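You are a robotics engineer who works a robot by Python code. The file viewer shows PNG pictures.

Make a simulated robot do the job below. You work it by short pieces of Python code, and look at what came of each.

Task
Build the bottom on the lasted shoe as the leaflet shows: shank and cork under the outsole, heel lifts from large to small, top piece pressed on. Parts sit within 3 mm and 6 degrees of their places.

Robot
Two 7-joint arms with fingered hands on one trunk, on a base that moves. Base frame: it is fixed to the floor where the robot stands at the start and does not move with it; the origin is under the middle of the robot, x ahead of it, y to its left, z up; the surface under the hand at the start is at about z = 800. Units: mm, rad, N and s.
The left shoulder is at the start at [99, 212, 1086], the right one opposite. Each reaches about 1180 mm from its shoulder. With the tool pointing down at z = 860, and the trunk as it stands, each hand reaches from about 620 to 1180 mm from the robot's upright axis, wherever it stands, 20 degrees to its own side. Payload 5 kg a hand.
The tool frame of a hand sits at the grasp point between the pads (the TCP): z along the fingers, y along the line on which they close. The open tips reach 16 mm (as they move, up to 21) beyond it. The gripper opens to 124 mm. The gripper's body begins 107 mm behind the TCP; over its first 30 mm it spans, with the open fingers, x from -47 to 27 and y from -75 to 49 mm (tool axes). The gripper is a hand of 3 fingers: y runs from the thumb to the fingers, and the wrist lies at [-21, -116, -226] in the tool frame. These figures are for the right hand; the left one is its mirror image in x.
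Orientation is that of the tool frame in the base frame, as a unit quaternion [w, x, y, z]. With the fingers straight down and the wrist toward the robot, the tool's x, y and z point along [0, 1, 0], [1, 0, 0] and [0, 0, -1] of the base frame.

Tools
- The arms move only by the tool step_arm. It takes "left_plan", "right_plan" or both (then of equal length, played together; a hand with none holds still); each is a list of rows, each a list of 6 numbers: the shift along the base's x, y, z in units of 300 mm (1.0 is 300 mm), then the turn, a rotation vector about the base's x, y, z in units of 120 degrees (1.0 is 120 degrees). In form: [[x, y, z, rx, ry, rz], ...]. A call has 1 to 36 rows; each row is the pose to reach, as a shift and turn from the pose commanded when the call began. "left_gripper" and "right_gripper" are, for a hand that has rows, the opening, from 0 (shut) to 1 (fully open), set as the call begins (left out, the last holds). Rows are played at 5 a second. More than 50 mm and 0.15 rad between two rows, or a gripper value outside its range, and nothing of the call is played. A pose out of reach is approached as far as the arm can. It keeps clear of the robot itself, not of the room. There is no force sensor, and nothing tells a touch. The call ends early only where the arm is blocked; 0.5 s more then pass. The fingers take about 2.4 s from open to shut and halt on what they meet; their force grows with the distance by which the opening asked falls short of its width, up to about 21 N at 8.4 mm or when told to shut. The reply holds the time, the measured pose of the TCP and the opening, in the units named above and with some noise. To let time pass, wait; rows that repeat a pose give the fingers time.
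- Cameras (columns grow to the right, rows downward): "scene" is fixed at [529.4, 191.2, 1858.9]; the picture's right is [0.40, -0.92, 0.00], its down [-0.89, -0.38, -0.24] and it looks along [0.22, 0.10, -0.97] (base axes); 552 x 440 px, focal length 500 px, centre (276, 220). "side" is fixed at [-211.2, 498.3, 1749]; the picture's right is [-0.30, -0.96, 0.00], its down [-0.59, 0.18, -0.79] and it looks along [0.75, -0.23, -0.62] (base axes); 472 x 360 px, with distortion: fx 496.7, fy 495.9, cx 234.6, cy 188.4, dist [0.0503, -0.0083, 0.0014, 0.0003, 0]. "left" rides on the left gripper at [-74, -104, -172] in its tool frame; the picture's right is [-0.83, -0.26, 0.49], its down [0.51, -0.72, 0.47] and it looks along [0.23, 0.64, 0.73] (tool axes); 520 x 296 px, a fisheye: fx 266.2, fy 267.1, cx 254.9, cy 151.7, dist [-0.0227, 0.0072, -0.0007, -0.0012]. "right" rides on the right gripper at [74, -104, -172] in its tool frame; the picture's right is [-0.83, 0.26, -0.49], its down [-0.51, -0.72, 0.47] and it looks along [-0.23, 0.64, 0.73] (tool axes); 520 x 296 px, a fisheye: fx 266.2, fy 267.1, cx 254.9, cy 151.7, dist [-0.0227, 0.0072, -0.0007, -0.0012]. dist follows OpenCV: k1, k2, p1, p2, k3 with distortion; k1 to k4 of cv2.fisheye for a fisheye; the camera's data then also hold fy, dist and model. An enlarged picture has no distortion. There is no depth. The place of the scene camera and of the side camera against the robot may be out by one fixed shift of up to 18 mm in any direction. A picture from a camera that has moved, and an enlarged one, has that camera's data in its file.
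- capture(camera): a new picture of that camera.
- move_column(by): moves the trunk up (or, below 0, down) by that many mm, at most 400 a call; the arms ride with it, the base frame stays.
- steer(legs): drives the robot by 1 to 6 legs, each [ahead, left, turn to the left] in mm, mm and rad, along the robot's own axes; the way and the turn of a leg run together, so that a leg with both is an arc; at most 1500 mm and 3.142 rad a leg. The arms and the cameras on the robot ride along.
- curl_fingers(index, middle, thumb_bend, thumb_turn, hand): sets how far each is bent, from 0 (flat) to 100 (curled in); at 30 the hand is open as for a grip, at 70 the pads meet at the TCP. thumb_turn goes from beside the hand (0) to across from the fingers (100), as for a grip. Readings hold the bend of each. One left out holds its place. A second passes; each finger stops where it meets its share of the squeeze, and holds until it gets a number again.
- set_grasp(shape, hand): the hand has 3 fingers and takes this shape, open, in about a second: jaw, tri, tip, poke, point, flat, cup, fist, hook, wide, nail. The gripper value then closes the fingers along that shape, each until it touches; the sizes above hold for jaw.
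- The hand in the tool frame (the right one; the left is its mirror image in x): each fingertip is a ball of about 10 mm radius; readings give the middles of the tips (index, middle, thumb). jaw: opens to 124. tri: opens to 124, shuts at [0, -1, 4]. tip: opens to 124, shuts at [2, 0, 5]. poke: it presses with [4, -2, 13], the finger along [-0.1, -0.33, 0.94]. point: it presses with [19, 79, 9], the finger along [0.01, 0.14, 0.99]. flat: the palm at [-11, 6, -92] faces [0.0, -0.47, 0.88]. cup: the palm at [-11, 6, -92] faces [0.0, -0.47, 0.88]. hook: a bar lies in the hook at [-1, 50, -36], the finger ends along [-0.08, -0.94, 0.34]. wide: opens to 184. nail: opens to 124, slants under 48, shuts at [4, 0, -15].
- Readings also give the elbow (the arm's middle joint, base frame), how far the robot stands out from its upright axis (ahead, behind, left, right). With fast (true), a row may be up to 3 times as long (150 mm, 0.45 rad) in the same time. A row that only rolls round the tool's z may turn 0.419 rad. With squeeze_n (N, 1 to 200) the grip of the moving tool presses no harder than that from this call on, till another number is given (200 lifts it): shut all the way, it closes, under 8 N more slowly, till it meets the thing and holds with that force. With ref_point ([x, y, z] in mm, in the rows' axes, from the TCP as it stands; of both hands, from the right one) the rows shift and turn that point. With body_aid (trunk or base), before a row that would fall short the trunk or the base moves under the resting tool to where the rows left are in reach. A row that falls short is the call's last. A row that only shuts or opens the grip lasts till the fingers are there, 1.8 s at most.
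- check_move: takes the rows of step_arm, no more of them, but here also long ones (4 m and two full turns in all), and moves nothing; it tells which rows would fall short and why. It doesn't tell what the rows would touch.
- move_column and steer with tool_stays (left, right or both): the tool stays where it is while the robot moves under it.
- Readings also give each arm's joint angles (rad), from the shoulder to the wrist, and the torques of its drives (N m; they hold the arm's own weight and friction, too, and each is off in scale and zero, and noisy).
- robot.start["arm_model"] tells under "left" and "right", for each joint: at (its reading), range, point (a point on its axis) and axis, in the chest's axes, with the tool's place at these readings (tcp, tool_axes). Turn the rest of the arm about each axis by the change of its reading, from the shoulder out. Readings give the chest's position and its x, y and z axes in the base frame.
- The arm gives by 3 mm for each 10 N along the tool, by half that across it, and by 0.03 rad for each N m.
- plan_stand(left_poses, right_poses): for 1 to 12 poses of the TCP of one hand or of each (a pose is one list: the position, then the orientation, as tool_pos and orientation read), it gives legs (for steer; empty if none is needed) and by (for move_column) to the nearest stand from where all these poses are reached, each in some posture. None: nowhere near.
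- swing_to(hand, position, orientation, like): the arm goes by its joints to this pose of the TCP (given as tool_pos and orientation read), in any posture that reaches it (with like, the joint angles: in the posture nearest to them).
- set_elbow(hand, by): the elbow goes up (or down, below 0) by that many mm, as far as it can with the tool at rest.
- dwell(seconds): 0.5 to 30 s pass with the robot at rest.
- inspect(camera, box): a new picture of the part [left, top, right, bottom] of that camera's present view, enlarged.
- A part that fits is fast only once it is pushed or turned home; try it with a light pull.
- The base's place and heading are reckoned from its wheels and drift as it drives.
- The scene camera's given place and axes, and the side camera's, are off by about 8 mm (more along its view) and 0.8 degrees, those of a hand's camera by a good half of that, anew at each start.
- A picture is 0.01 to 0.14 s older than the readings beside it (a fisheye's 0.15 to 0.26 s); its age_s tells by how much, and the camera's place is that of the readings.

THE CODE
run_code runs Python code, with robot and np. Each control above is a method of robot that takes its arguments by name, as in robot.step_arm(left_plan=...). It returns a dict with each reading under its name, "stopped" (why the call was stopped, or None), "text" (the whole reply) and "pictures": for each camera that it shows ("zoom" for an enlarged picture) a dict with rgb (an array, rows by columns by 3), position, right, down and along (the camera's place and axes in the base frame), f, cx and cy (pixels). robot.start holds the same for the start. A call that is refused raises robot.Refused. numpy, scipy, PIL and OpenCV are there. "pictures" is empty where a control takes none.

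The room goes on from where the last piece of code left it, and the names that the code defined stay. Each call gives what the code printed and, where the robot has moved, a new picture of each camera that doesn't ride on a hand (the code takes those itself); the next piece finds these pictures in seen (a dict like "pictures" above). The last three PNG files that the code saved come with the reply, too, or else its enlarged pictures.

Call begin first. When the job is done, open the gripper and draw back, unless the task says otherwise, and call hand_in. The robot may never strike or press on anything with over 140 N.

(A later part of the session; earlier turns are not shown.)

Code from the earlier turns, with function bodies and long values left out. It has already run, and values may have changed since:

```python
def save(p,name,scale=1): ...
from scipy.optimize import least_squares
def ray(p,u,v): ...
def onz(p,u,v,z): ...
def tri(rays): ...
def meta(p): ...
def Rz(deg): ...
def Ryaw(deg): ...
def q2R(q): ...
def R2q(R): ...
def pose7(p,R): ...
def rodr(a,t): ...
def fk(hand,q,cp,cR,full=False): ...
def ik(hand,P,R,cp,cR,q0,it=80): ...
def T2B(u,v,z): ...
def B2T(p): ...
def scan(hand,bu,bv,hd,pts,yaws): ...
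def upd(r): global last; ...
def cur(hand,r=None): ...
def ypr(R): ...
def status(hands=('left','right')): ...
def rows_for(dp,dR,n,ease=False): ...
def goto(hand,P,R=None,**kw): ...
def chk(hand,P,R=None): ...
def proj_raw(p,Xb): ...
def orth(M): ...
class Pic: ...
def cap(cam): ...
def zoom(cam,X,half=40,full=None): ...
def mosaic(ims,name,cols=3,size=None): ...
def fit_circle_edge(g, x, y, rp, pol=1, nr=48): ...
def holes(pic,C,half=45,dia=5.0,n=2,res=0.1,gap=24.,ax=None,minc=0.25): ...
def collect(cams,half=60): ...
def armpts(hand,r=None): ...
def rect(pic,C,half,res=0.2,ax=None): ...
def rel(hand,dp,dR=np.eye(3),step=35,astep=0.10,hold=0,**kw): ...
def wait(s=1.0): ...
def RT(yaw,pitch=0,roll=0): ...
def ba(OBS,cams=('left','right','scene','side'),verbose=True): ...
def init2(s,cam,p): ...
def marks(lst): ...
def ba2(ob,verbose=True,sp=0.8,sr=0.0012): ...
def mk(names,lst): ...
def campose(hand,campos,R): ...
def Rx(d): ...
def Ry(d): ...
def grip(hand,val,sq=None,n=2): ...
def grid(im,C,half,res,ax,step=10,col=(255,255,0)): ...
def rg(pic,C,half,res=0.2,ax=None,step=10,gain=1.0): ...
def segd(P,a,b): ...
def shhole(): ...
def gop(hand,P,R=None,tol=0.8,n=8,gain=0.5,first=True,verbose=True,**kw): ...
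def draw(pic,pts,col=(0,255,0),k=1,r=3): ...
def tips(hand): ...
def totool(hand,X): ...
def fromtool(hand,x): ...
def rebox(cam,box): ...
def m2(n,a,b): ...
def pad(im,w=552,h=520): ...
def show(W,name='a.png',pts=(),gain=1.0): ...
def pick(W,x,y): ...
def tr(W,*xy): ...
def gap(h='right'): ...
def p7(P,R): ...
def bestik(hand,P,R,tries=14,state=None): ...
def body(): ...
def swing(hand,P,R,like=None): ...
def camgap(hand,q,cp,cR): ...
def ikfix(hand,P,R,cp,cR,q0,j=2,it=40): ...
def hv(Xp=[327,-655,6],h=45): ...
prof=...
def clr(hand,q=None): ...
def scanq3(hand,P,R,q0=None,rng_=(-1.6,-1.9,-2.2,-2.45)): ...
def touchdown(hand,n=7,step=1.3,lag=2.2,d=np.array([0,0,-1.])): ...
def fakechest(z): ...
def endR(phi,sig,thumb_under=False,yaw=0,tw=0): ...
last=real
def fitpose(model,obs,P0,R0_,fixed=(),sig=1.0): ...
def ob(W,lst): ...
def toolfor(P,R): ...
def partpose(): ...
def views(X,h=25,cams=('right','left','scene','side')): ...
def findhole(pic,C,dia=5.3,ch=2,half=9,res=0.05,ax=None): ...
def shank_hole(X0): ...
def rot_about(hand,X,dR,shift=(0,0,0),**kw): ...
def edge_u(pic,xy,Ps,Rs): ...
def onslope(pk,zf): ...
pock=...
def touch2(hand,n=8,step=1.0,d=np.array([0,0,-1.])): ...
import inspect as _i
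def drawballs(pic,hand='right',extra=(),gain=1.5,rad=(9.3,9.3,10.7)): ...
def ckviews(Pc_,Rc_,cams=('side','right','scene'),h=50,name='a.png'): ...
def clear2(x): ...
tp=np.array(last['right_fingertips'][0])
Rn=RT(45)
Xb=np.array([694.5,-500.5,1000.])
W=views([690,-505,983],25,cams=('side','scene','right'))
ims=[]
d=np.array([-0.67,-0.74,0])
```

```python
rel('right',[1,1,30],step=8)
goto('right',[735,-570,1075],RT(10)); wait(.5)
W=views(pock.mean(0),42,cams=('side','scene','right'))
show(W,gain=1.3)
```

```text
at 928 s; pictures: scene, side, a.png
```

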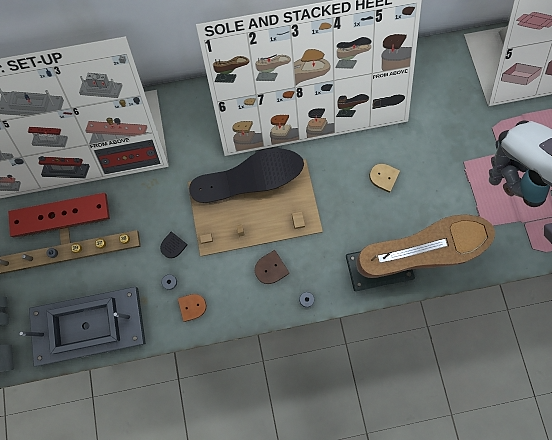

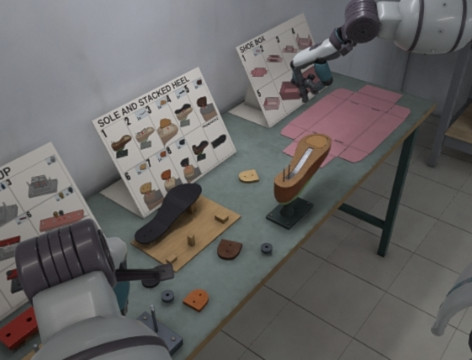

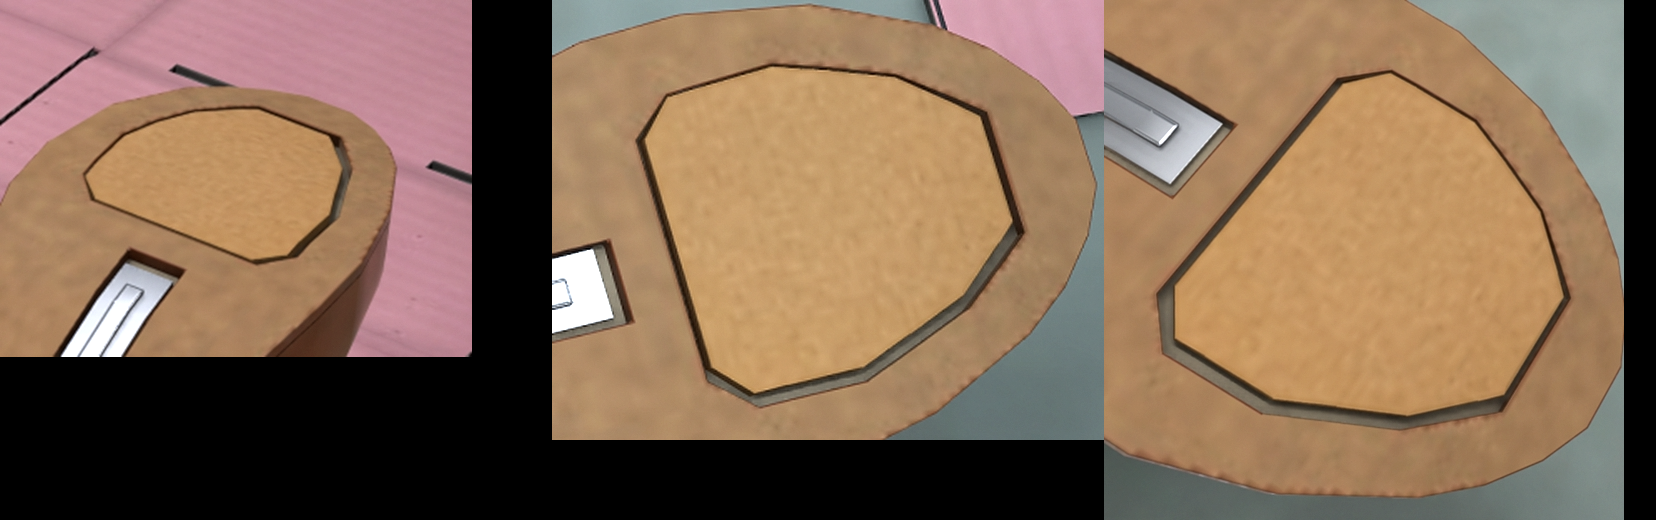

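```python
W=views([662,-440,955],75,cams=('side','scene','right'))
show(W,'b.png',gain=1.2)
So=np.array([897,-172,845.])
W2={}
f=cap('scene'); f2=cap('side')
for i,v in enumerate((-95,-170,-250)):
    W2['sc%d'%i]=zoom('scene',[897,v,np.interp(-v,[125,210],[827,866])],55,f)
for i,v in enumerate((-95,-170,-250)):
    W2['sd%d'%i]=zoom('side',[897,v,np.interp(-v,[125,210],[827,866])],55,f2)
show(W2,'a.png',gain=1.6)
```

```text
at 928 s; pictures: b.png, a.png
```

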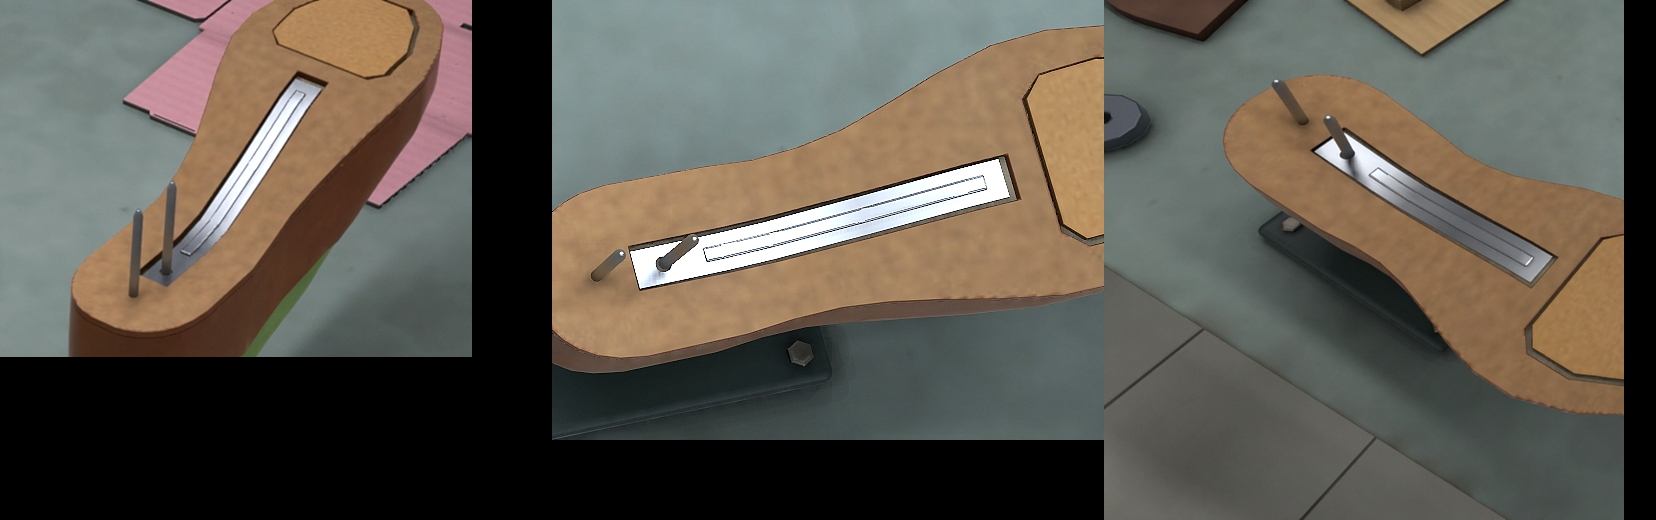

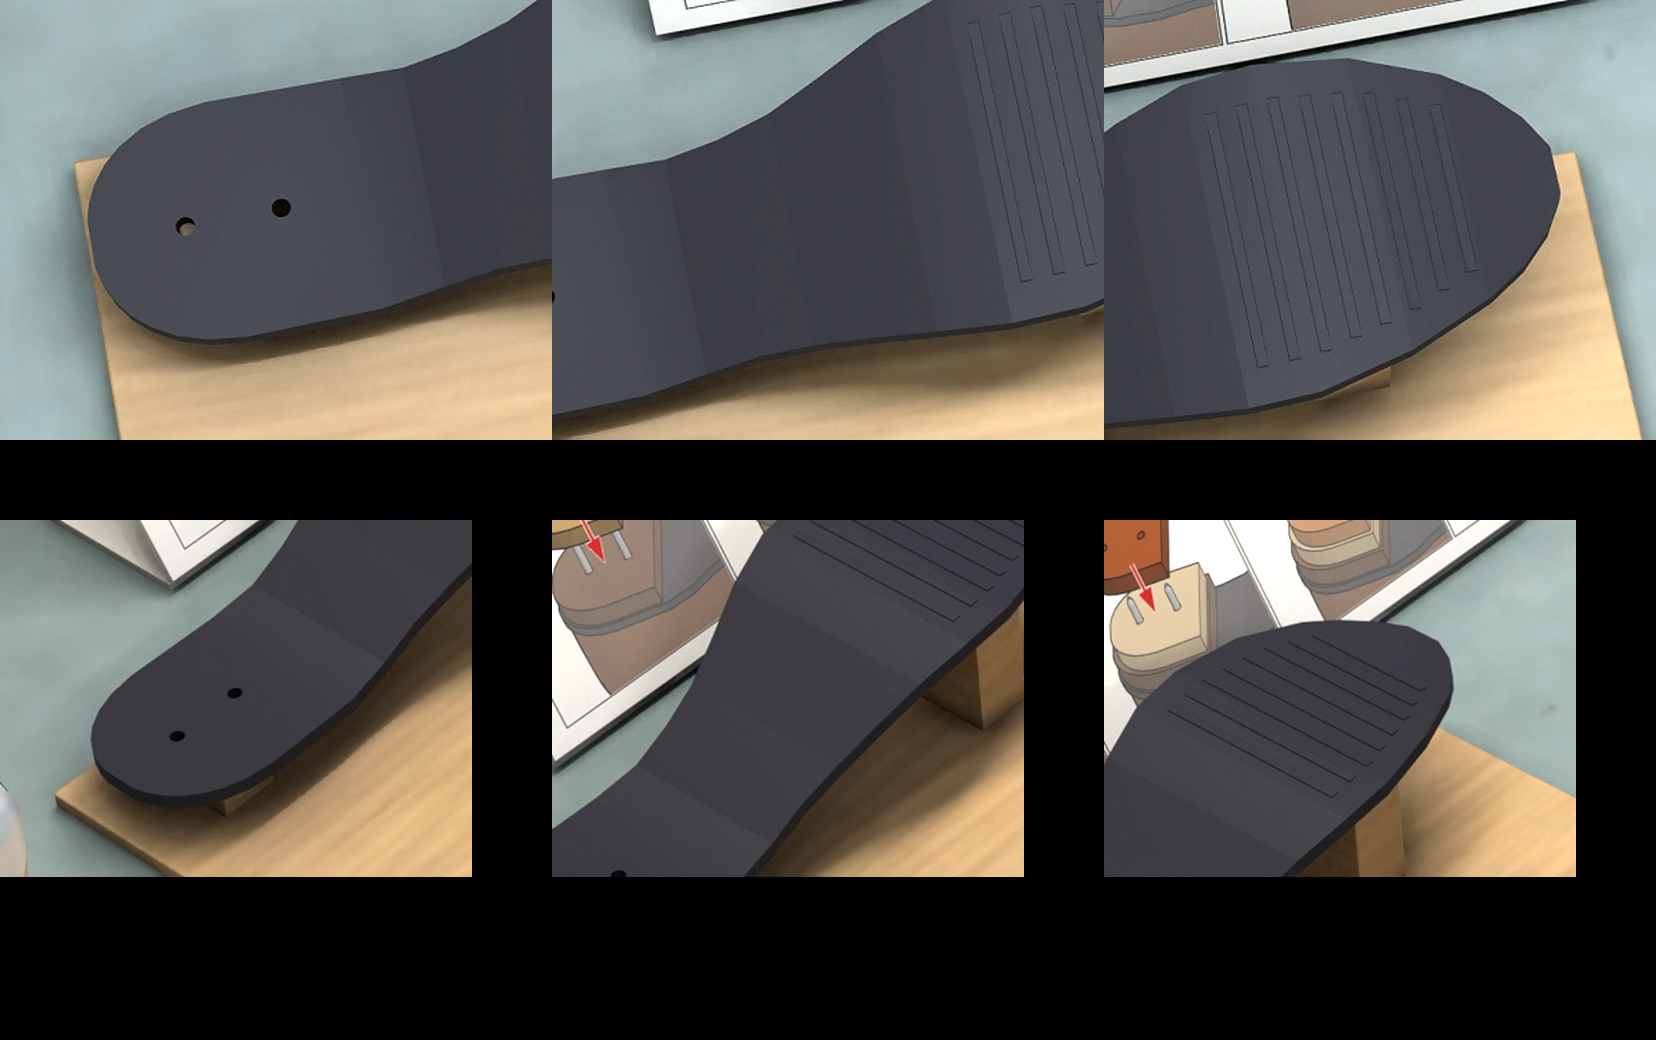

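```python
st={'A':[((342,78),(218,620)),((381,308),(352,698))],
    'B':[((405,68),(252,585)),((444,287),(381,657))],
    'C':[((719,139),(668,733)),((757,356),(803,806))],
    'D':[((768,115),(693,683)),((813,345),(838,765))],
    'F':[((877,34),(735,585)),((935,332),(918,685))],
    'G':[((1183,88),(1136,708)),((1248,408),(1339,820))],
    'H':[((1256,63),(1178,668)),((1322,391),(1388,783))]}
for k,v in st.items():
    print(k,[tr(W2,*p) for p in v])
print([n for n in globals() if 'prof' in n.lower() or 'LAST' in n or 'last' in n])
```

```text
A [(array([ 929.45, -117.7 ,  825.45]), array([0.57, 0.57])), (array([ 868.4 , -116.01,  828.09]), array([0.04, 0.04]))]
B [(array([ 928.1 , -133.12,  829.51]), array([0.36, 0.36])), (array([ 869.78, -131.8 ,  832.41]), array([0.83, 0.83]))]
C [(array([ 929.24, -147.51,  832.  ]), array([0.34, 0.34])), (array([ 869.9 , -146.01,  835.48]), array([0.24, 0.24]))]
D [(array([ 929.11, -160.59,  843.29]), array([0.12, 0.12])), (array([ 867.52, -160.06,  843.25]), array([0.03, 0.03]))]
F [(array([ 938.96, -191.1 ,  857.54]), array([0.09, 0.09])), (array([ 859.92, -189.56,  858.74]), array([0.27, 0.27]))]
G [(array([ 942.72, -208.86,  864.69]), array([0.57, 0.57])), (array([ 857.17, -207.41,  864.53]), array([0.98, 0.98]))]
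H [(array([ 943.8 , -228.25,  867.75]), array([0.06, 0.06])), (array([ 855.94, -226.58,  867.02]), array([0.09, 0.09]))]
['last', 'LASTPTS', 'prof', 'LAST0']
at 928 s; pictures: none, as the robot has not moved
```

```python
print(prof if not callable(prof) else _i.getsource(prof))
Rs=RT(-0.7,0,-25); print(Rs)
Ps=np.array([898.5,-145.3,834.0])-Rs[:,2]*4.3
print(Ps)
print(chk('right',Ps+[0,0,150],Rs))
scanq3('right',Ps,Rs,rng_=(-1.2,-1.6,-1.9,-2.2))
dlt=np.array([661.57,-376.9,944.0])-np.array([899.3,-84.64,827.1])
print(dlt)
scanq3('right',Ps+dlt,Rs,rng_=(-1.2,-1.6,-1.9,-2.2))
print({k:[j['range'] for j in v['joints']] if 'joints' in v else v for k,v in robot.start['arm_model'].items()}['right'])
```

```text
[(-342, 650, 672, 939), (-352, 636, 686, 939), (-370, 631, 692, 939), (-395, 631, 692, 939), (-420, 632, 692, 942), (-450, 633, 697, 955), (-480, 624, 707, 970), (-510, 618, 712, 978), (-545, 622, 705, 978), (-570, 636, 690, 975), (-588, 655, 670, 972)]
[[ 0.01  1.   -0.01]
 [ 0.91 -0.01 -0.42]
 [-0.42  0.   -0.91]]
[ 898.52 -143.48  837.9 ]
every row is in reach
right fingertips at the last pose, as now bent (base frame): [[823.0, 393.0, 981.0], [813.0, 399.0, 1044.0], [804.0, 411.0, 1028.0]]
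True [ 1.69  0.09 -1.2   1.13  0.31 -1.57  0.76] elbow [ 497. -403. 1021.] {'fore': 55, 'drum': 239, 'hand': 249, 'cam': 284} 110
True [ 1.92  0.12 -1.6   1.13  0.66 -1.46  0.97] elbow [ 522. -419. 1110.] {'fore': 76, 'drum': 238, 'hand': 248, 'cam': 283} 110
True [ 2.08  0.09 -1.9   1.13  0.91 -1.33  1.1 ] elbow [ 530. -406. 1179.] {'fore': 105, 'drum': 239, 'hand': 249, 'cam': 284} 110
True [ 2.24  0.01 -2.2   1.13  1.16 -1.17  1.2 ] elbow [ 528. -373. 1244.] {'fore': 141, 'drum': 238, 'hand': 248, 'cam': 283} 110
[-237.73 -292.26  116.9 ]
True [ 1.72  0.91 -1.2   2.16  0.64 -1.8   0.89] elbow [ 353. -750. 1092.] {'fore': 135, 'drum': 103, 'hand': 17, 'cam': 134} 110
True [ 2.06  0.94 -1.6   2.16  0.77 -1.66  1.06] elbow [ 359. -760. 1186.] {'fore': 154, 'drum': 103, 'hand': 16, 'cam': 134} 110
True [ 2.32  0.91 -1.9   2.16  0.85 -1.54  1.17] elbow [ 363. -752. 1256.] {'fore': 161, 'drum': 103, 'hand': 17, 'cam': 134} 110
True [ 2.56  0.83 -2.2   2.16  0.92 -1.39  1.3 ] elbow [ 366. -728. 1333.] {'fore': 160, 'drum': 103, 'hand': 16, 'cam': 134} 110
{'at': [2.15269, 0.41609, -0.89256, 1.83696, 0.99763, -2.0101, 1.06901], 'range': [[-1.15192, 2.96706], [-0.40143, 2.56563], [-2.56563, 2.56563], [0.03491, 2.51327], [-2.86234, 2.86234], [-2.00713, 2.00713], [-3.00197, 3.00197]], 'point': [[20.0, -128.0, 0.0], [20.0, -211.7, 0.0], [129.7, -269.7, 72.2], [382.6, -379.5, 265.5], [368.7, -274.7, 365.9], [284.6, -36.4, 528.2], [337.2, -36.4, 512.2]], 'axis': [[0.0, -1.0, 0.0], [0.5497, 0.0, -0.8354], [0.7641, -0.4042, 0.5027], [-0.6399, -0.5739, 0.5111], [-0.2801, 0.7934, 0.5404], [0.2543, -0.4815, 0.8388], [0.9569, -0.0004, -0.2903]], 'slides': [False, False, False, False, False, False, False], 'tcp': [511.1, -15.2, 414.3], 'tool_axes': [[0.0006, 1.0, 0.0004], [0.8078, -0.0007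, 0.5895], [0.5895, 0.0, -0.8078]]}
at 928 s; pictures: scene, side
```

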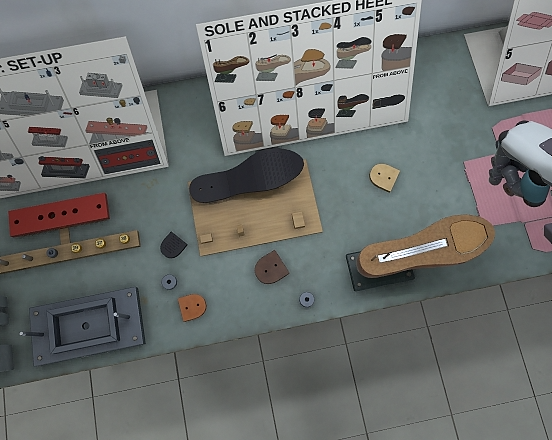

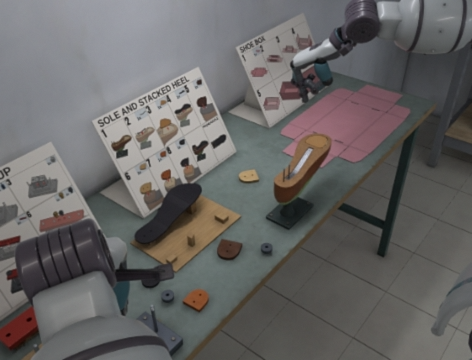

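```python
upd(robot.set_grasp(shape='jaw',hand='right'))
goto('right',[780,-400,1110],RT(0,0,-10),right_gripper=0.62)
goto('right',Ps+[-20,20,200],Rs); print(clr('right'),last['right_joint angles'])
gop('right',Ps-Rs[:,2]*70,Rs,n=2); print(clr('right'),last['right_joint angles'],gap())
W=views([898,-150,838],55,cams=('right','scene','side'))
show(W,gain=1.8)
```

```text
{'fore': 264, 'drum': 335, 'hand': 335, 'cam': 380} [2.424, 0.077, -1.984, 1.227, 1.241, -1.386, 1.059]
it 1 err [-0.44  0.47  0.36] [ 0.15 -0.02  0.23]
{'fore': 182, 'drum': 284, 'hand': 293, 'cam': 329} [2.25, 0.012, -2.068, 1.117, 1.145, -1.267, 1.124] (97.57, [[8.0, 47.9, 5.5], [-15.4, 48.2, 5.1], [-0.3, -49.3, 3.9]], [45.0, 45.0, 45.0, 99.0])
at 938 s; pictures: scene, side, a.png
```

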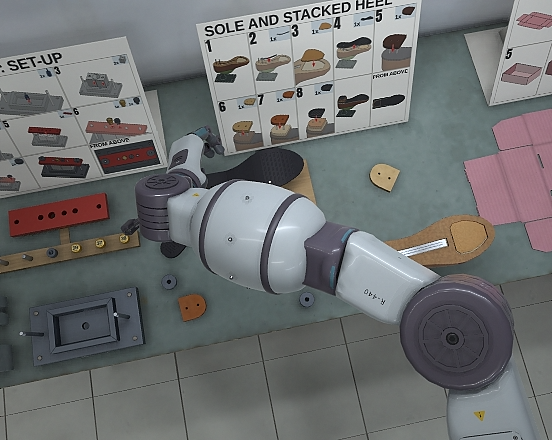

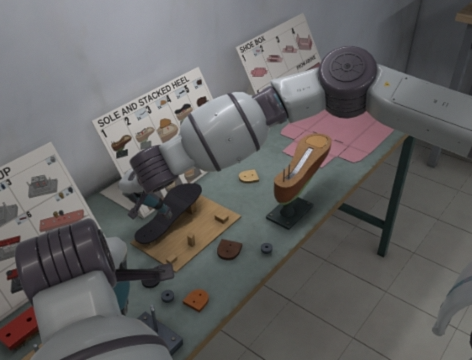

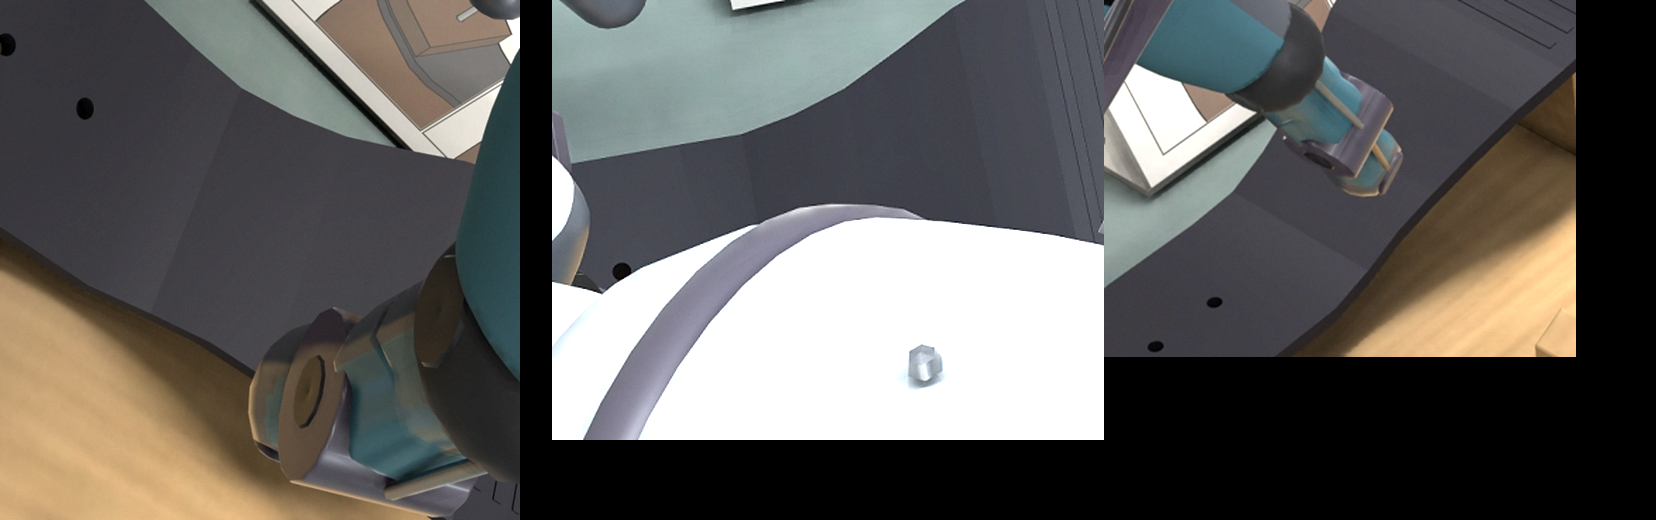

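```python
H1=np.array([899.47,-72.64,827.0]);H2=np.array([899.16,-96.64,827.2])
RO=Rz(-0.72); PO=(H1+H2)/2
hr=holes(W['right'],PO,half=30)
print([(h['X'],h['dia']) for h in hr] if hr else None)
S={'A':([pick(W2,342,78),pick(W2,606,170)],[pick(W2,381,308),pick(W2,644,395),pick(W2,352,698),pick(W,92,284),pick(W,1336,306)]),
   'B':([pick(W2,405,68),pick(W2,667,160),pick(W2,252,585),pick(W2,637,768),pick(W,241,89),pick(W,1233,193),pick(W,742,133)],[pick(W2,444,287),pick(W2,706,373),pick(W2,381,657),pick(W,153,310),pick(W,1367,268)]),
   'C':([pick(W2,719,139),pick(W,299,119),pick(W,795,114)],[pick(W2,757,356),pick(W2,803,806),pick(W,210,339),pick(W,1398,235)]),
   'D':([pick(W2,768,115),pick(W2,693,683),pick(W,348,136),pick(W,844,89)],[pick(W2,813,345),pick(W2,838,765)]),
   'F':([pick(W2,877,34),pick(W2,735,585)],[pick(W2,935,332),pick(W2,918,685)]),
   'G':([pick(W2,1183,88),pick(W2,1136,708)],[pick(W2,1248,408),pick(W2,1339,820)]),
   'H':([pick(W2,1256,63),pick(W2,1178,668)],[pick(W2,1322,391),pick(W2,1388,783)])}
keys=list(S)
def res(x,raw=False):
    out=[]; sh=x[-3:]
    def add(X,o):
        p,u,v=o
        if p.cam=='right': X=X-sh
        oo,Rc_=p.pose(); out.append((p.proj(X)-[u,v])*((X-oo)@Rc_[:,2])/p.f)
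    for i,k in enumerate(keys):
        s,z,wf,wn=x[4*i:4*i+4]
        for o in S[k][0]: add(PO+RO@[wf,s,z],o)
        for o in S[k][1]: add(PO+RO@[wn,s,z],o)
    add(H1,pick(W,6,44)); add(H2,pick(W,85,108))
    return np.array(out) if raw else np.r_[np.ravel(out)/0.3,sh/1.0]
x0=np.r_[np.ravel([[-32,0,30,-30],[-48,3,28,-28],[-62,9,28,-28],[-76,16,30,-30],[-105,31,40,-40],[-123,37,43,-43],[-143,40,44,-44]]),0,0,0]
s=least_squares(res,x0,loss='soft_l1'); print(s.x[:-3].reshape(-1,4).round(1),s.x[-3:]); print(np.abs(res(s.x,True)).max(1).round(1))
SOLE=s.x[:-3].reshape(-1,4)
```

```text
None
[[ -32.2    0.8   30.1  -30.4]
 [ -48.1    2.6   29.1  -28.1]
 [ -62.2    8.    29.7  -28.3]
 [ -75.7   16.1   30.9  -30.8]
 [-105.7   31.    40.7  -37.7]
 [-123.7   37.7   44.8  -41.2]
 [-142.8   40.3   46.4  -41.6]] [-0.02 -1.05  0.17]
[0.3 0.5 0.4 0.2 0.3 0.2 0.2 0.3 0.3 0.5 0.9 0.2 0.4 0.3 0.7 0.3 1.5 0.3 0.7 0.2 1.8 0.1 0.6 0.2 0.2 0.8 0.2 0.1 0.2 0.1 0.1 0.1 0.3 0.2 0.4 0.3 0.4 0.7 0.3
 1.6 0.3 0.4 0.4 0.4 0.3 0.4]
at 938 s; pictures: none, as the robot has not moved
```

```python
sS=np.array([0,-32.2,-48.1,-62.2,-75.7,-105.7,-123.7,-142.8])[::-1]; zS=np.array([0,0.2,2.8,8.5,16.0,31,37.7,40.3])[::-1]
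def ztop(s): return np.interp(s,sS,zS)
Rs=RT(-0.72,-1.3,-26.3)
TL=np.array([[8,36.5,5.2],[-15.8,37.5,5.1],[0,-39,3.4]])
Ps=PO+RO@[2.0,-60.5,5.7]-Rs[:,2]*4.3
def onsole(X,PO_=None,RO_=None):
    l=(RO if RO_ is None else RO_).T@(X-(PO if PO_ is None else PO_)); return np.r_[l[:2],l[2]-(ztop(l[1])-2.5)].round(1)
print(Ps,[onsole(Ps+Rs@t) for t in TL])
gop('right',Ps-Rs[:,2]*25,Rs,n=3,step=15)
def soleedge(PO_=None,RO_=None):
    PO_=PO if PO_ is None else PO_; RO_=RO if RO_ is None else RO_
    return [PO_+RO_@[w,s,ztop(s)] for s,z,wf,wn in SOLE for w in (wf,wn)]+[PO_+RO_@[0,12,0],PO_+RO_@[0,-12,0]]
W=views([898,-145,842],58,cams=('right','scene','side'))
mosaic([pad(drawballs(p,gain=1.8,extra=soleedge())) for p in W.values()],'a.png',3)
```

```text
[ 900.49 -143.25  836.65] [array([ 38.6, -53.7,  -0.4]), array([ 39.3, -75. ,  -0.3]), array([-37. , -60.1,   0.5])]
it 2 err [-0.07  0.56  1.14] [-0.16 -0.01  0.07]
at 942 s; pictures: scene, side, a.png
```

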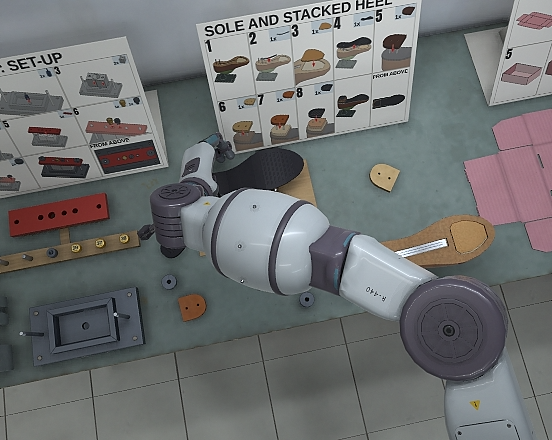

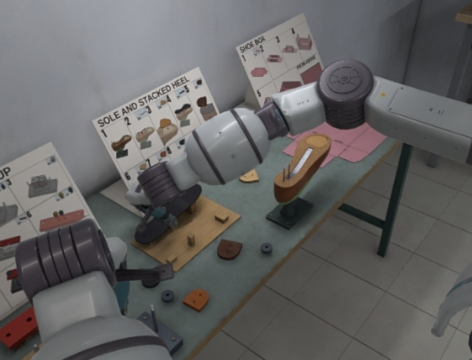

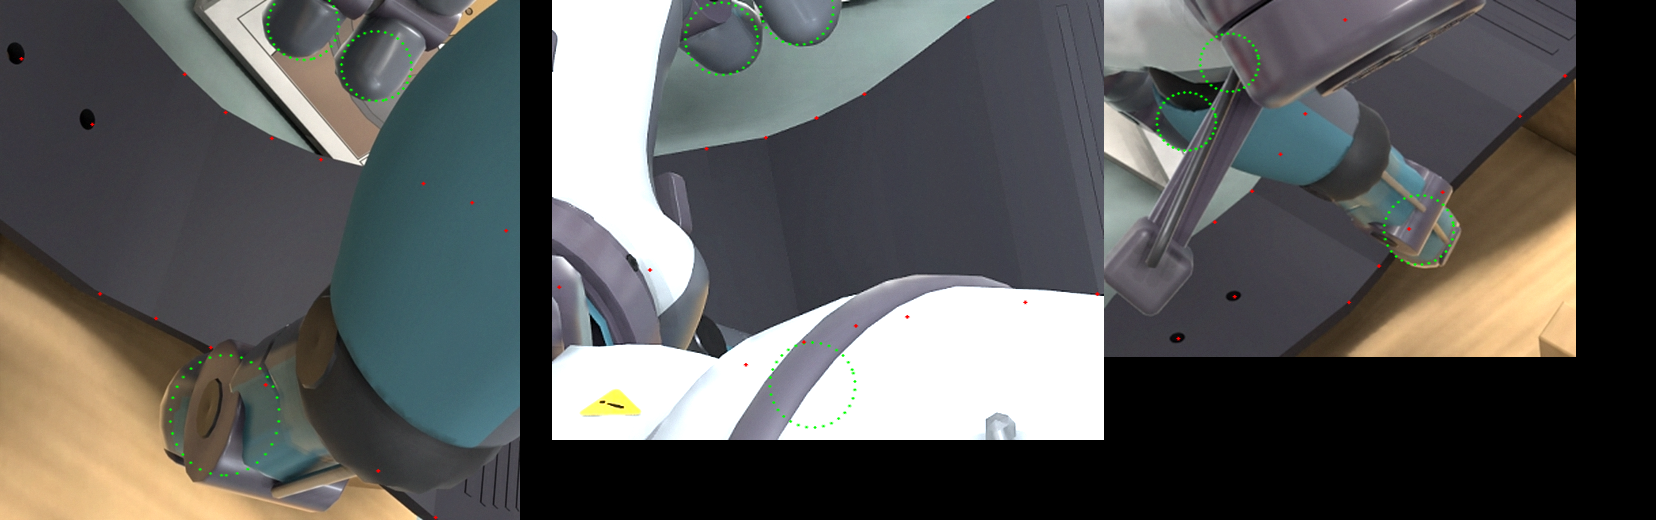

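```python
gop('right',Ps+[0,0,0.6],Rs,n=5,tol=0.6,step=8); print([onsole(t) for t in tips('right')])
W=views([898,-140,834],58,cams=('right','scene','side'))
ims=[pad(drawballs(p,gain=1.8,extra=soleedge())) for p in W.values()]
T_=tips('right')
ims.append(pad(drawballs(zoom('right',(T_[0]+T_[1])/2+[-8,0,0],30),gain=2,extra=soleedge())))
ims.append(pad(drawballs(zoom('scene',(T_[0]+T_[1])/2+[-8,0,0],30),gain=2,extra=soleedge())))
ims.append(pad(drawballs(zoom('side',T_[2]+[8,0,0],30),gain=2,extra=soleedge())))
mosaic(ims,'a.png',3)
```

```text
it 4 err [-0.9   1.41 -1.15] [ 0.11  0.16 -0.33]
[array([ 49.1, -52.7,  -0.7]), array([ 49. , -73.5,  -0.1]), array([-48.2, -58.9,  -0. ])]
at 950 s; pictures: scene, side, a.png
```

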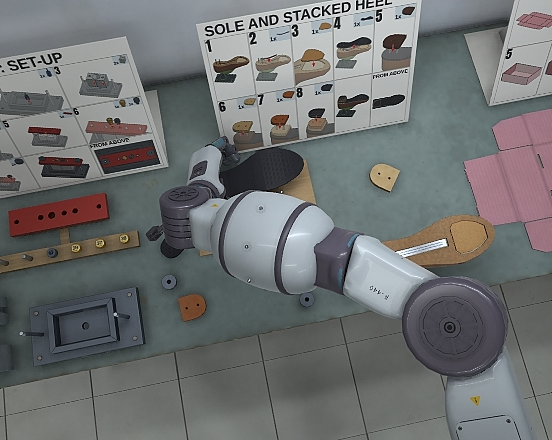

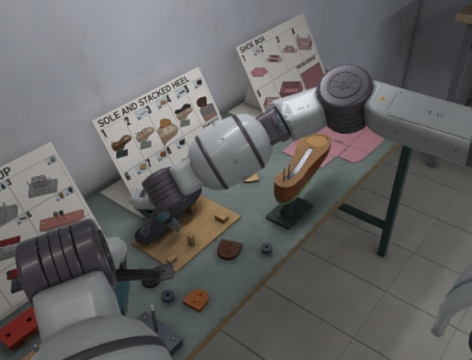

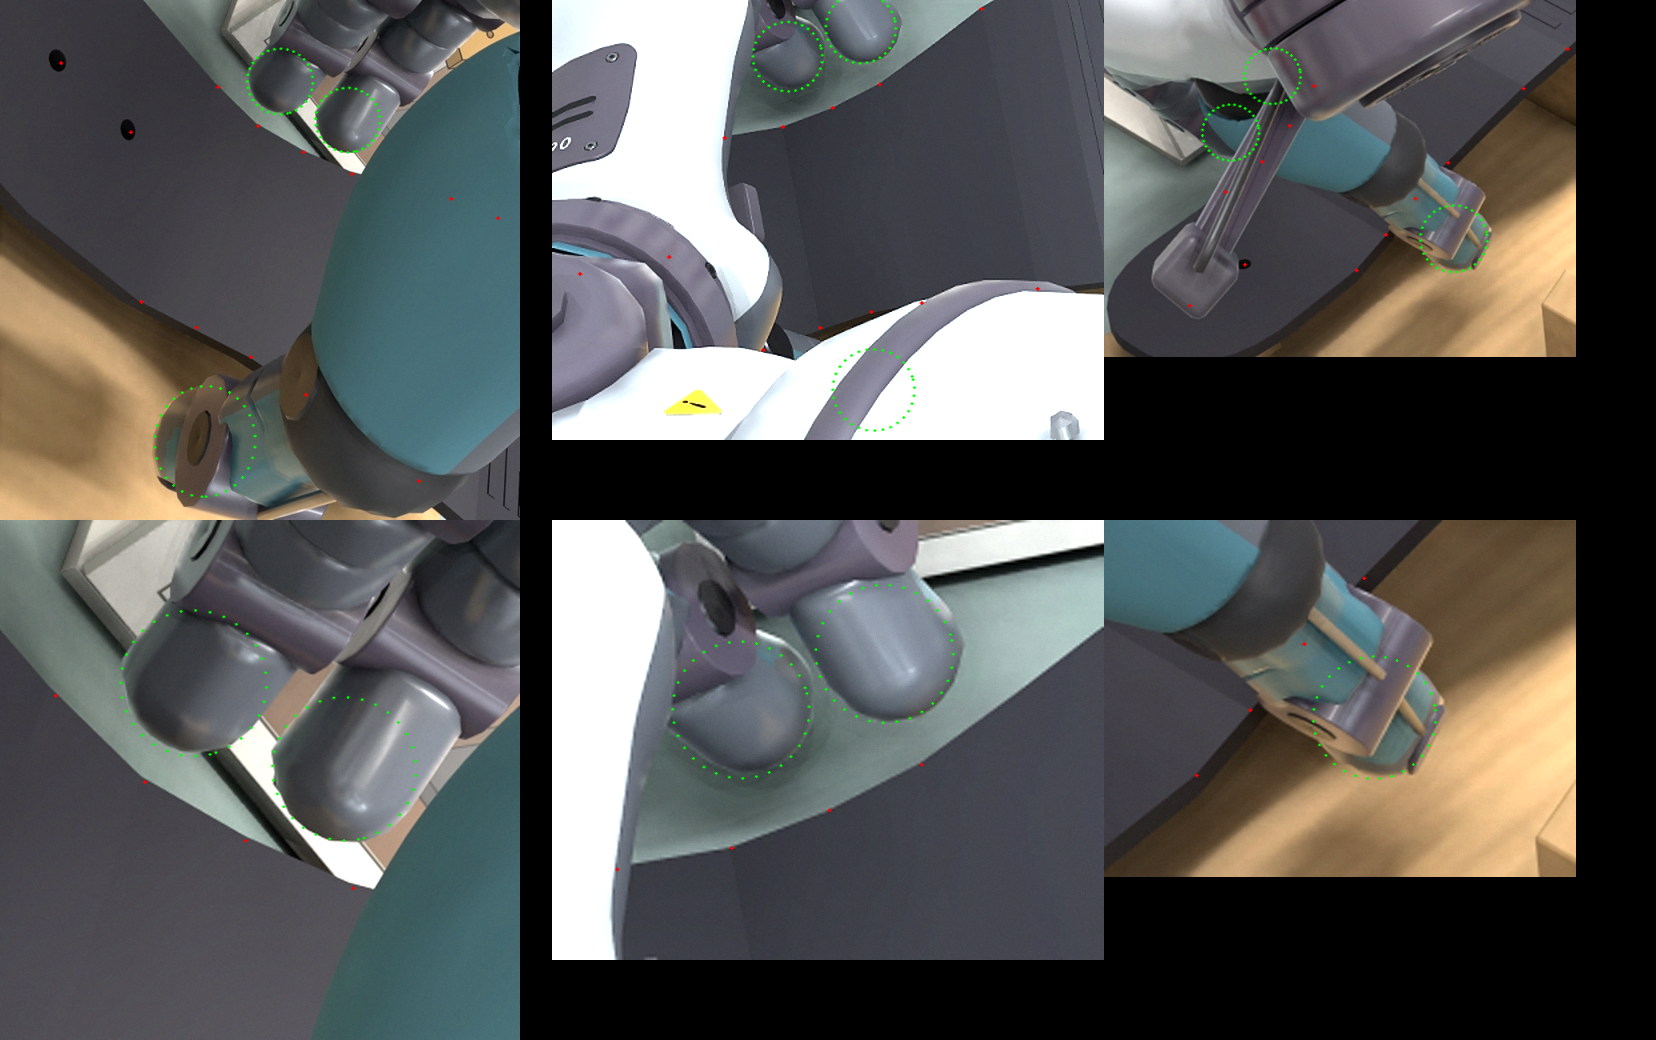

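```python
grip('right',0.0,sq=14,n=8); wait(1.0); print(gap(),[onsole(t) for t in tips('right')])
def soleviews(PO_=None,RO_=None):
    PO_=PO if PO_ is None else PO_
    T_=tips('right'); e=soleedge(PO_,RO_)
    W=views(PO_+[0,-45,5],65,cams=('right','scene','side'))
    ims=[pad(drawballs(p,gain=1.8,extra=e)) for p in W.values()]
    ims.append(pad(drawballs(zoom('right',(T_[0]+T_[1])/2+[-8,0,0],30),gain=2,extra=e)))
    ims.append(pad(drawballs(zoom('scene',(T_[0]+T_[1])/2+[-8,0,0],30),gain=2,extra=e)))
    ims.append(pad(drawballs(zoom('side',T_[2]+[8,0,0],30),gain=2,extra=e)))
    mosaic(ims,'a.png',3); return W
W=soleviews()
```

```text
(74.95, [[7.9, 34.2, 4.8], [-15.7, 36.9, 4.9], [-0.2, -40.3, 3.4]], [54.0, 53.0, 52.0, 100.0]) [array([ 36.2, -53.2,  -0.2]), array([ 38.5, -74.4,  -0.2]), array([-38.4, -59.4,   0.7])]
at 953 s; pictures: scene, side, a.png
```

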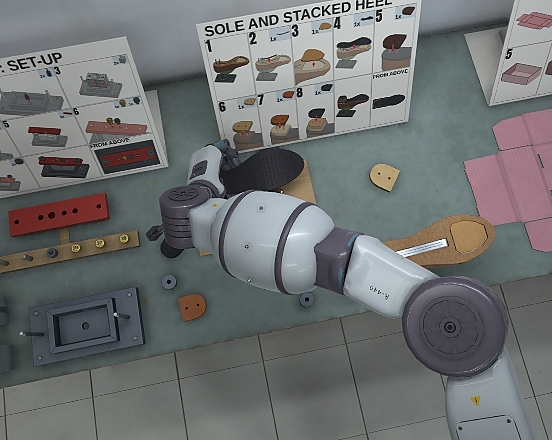

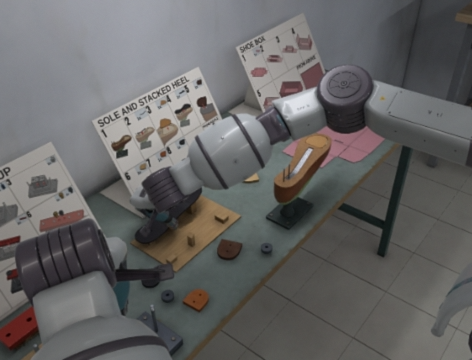

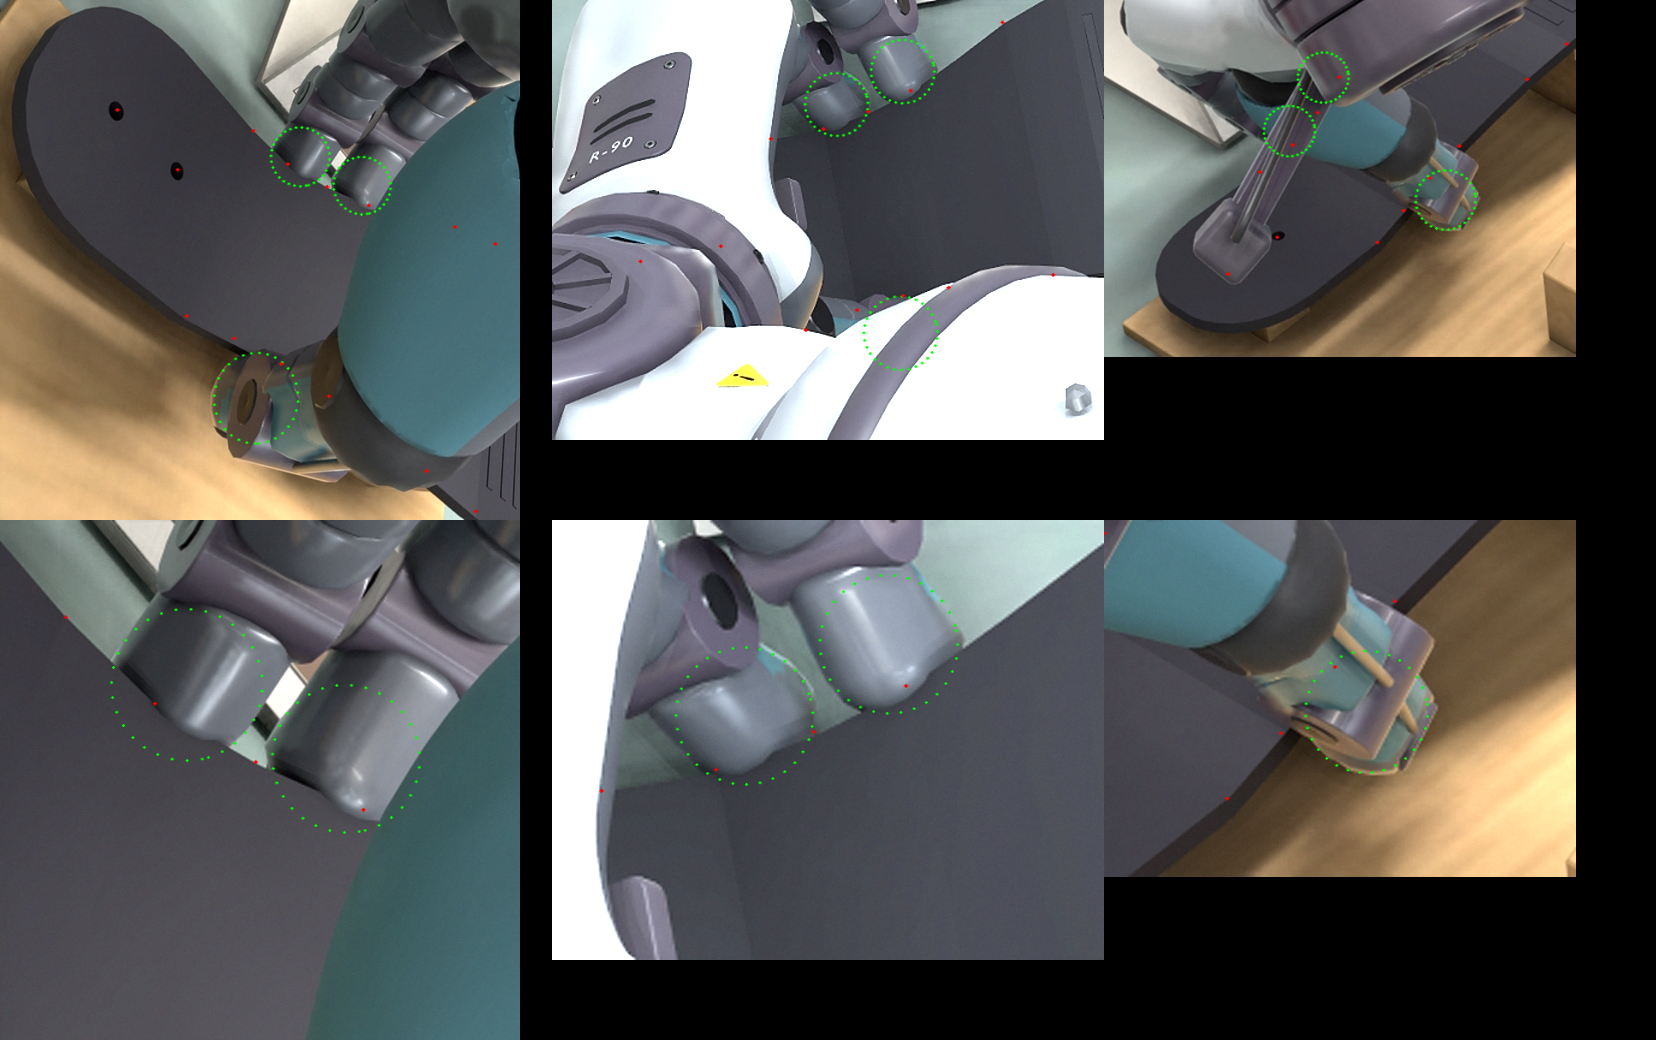

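```python
Pt_,Rt_=cur('right'); inP=Rt_.T@(PO-Pt_); inR=Rt_.T@RO
def dark_holes(pic,Pp,Rp,half=7,ch=0,dia=5.0):
    out=[]
    for s in (12,-12):
        uv,d,e=findhole(pic,Pp+Rp@[0,s,0],dia=dia,ch=ch,half=half+3); out.append((uv,d,e))
    return out
def holes_in_tool(show_=False):
    Pp,Rp=partpose(); p=zoom('right',Pp,30); o=dark_holes(p,Pp,Rp); Pt_,Rt_=cur('right')
    r=[]
    for uv,d,e in o:
        X=p.onz(uv[0],uv[1],Pp[2]); r.append((Rp.T@(X-Pp))[:2].round(2))
    return r,[round(x[1],1) for x in o],p
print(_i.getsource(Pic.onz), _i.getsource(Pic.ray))
print(holes_in_tool()[:2])
rel('right',[0,0,7],step=2,hold=1); wait(.5); print(gap())
for i in range(4):
    print(last['time_s'],holes_in_tool()[:2],gap()[0])
    if i<3: wait(5)
W=soleviews(*partpose())
```

```text
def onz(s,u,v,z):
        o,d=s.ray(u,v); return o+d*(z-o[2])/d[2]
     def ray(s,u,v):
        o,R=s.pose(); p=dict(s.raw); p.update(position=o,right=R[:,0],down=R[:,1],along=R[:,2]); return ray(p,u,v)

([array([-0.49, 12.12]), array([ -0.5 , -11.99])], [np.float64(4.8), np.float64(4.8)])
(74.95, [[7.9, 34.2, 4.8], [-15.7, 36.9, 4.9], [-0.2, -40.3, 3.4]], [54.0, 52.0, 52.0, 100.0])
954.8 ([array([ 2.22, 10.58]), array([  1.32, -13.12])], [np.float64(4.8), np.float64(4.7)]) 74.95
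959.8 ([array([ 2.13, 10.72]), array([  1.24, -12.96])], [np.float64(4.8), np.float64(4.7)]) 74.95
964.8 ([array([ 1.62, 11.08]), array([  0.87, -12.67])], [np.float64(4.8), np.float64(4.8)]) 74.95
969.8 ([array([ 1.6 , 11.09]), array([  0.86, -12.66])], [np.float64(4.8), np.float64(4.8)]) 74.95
at 970 s; pictures: scene, side, a.png
```

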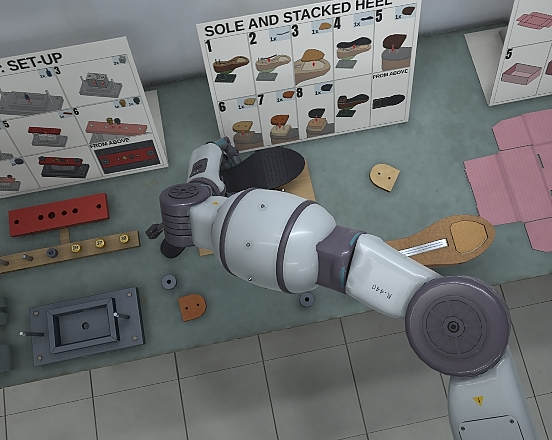

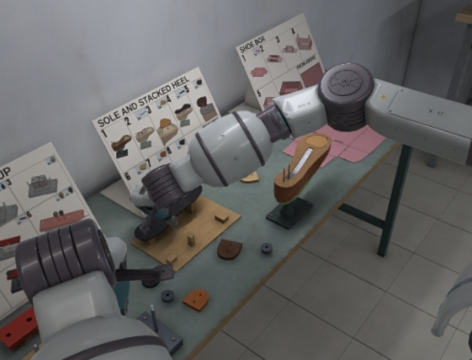

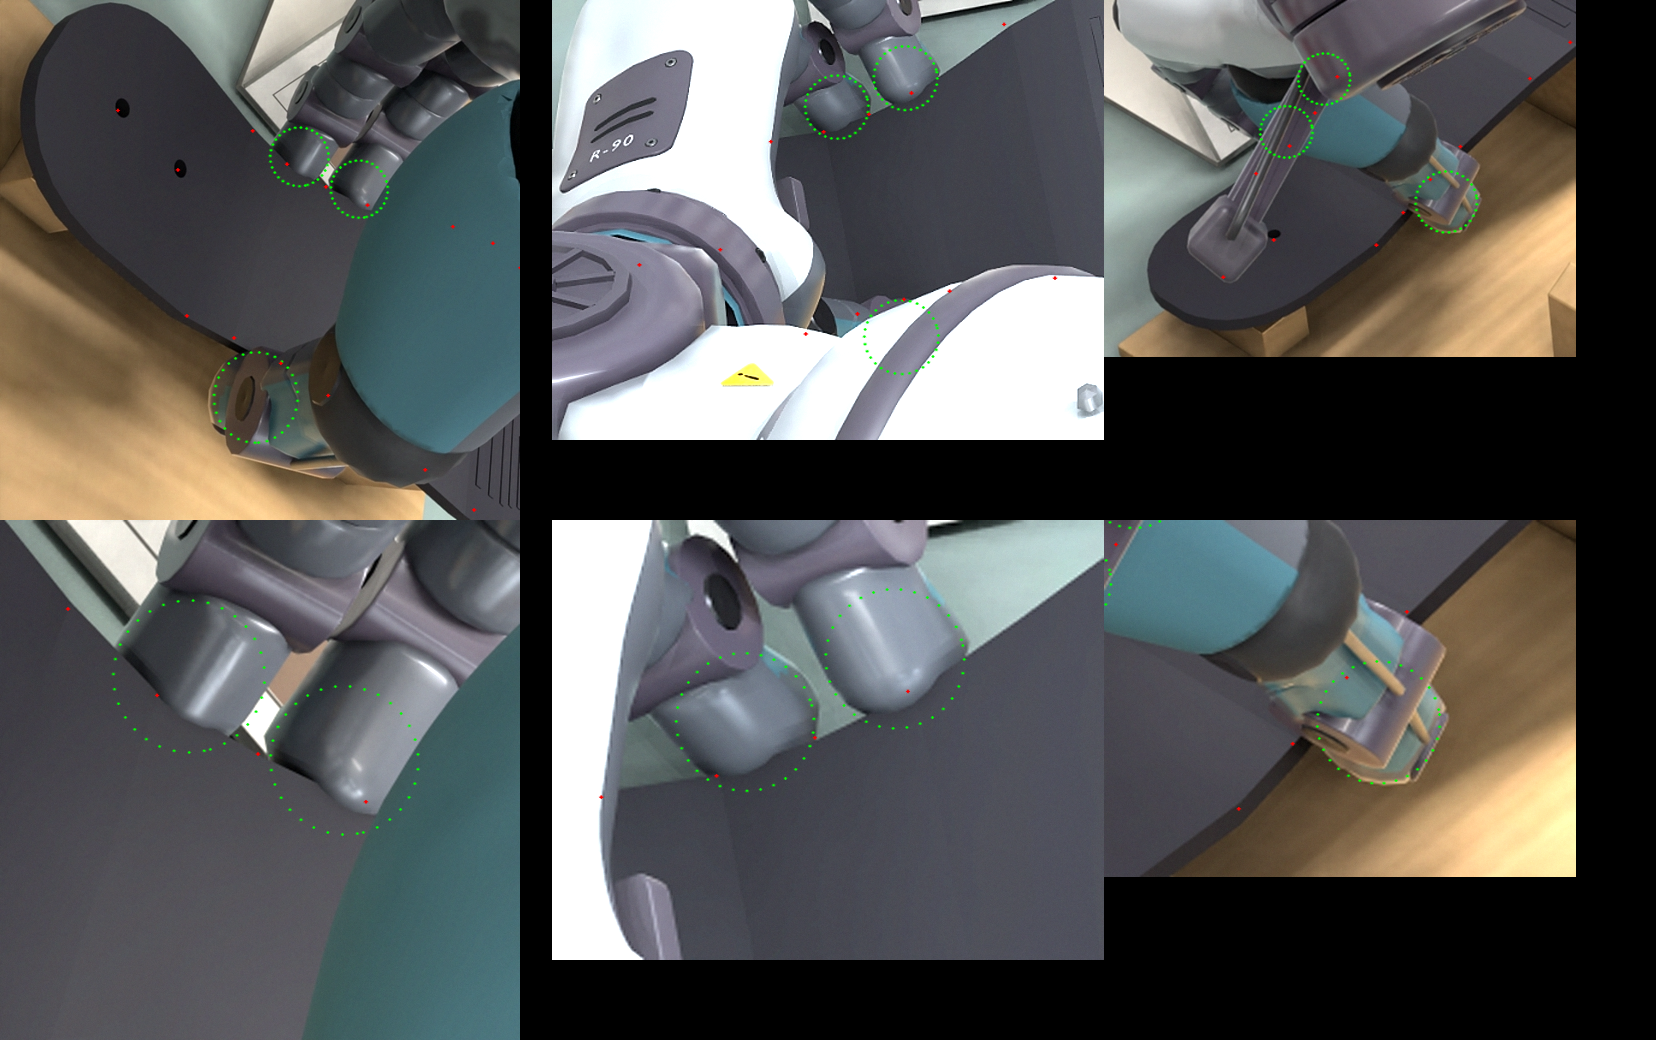

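```python
def camtrack():
    Pp,Rp=partpose(); p=zoom('right',Pp,30); o=dark_holes(p,Pp,Rp); oo,Rc_=p.pose(); r=[]
    for uv,d,e in o:
        dd=Rc_.T@p.ray(*uv)[1]; r+=list((dd[:2]/np.linalg.norm(dd)*np.linalg.norm(Pp-oo)).round(2))
    return np.array(r)
print(camtrack())
rel('right',[0,0,10],step=2,hold=1); wait(.5)
for i in range(4):
    print(last['time_s'],camtrack(),gap()[0])
    if i<3: wait(5)
```

```text
[-40.31   5.21 -26.04  20.57]
971.7 [-39.99   5.17 -25.82  20.43] 74.95
976.7 [-40.76   5.28 -26.3   20.4 ] 74.37
981.7 [-40.67   5.46 -26.24  20.63] 74.19
986.7 [-40.13   4.6  -25.95  20.02] 74.4
at 987 s; pictures: scene, side, 1754_zoom.png, 1757_zoom.png, 1760_zoom.png
```

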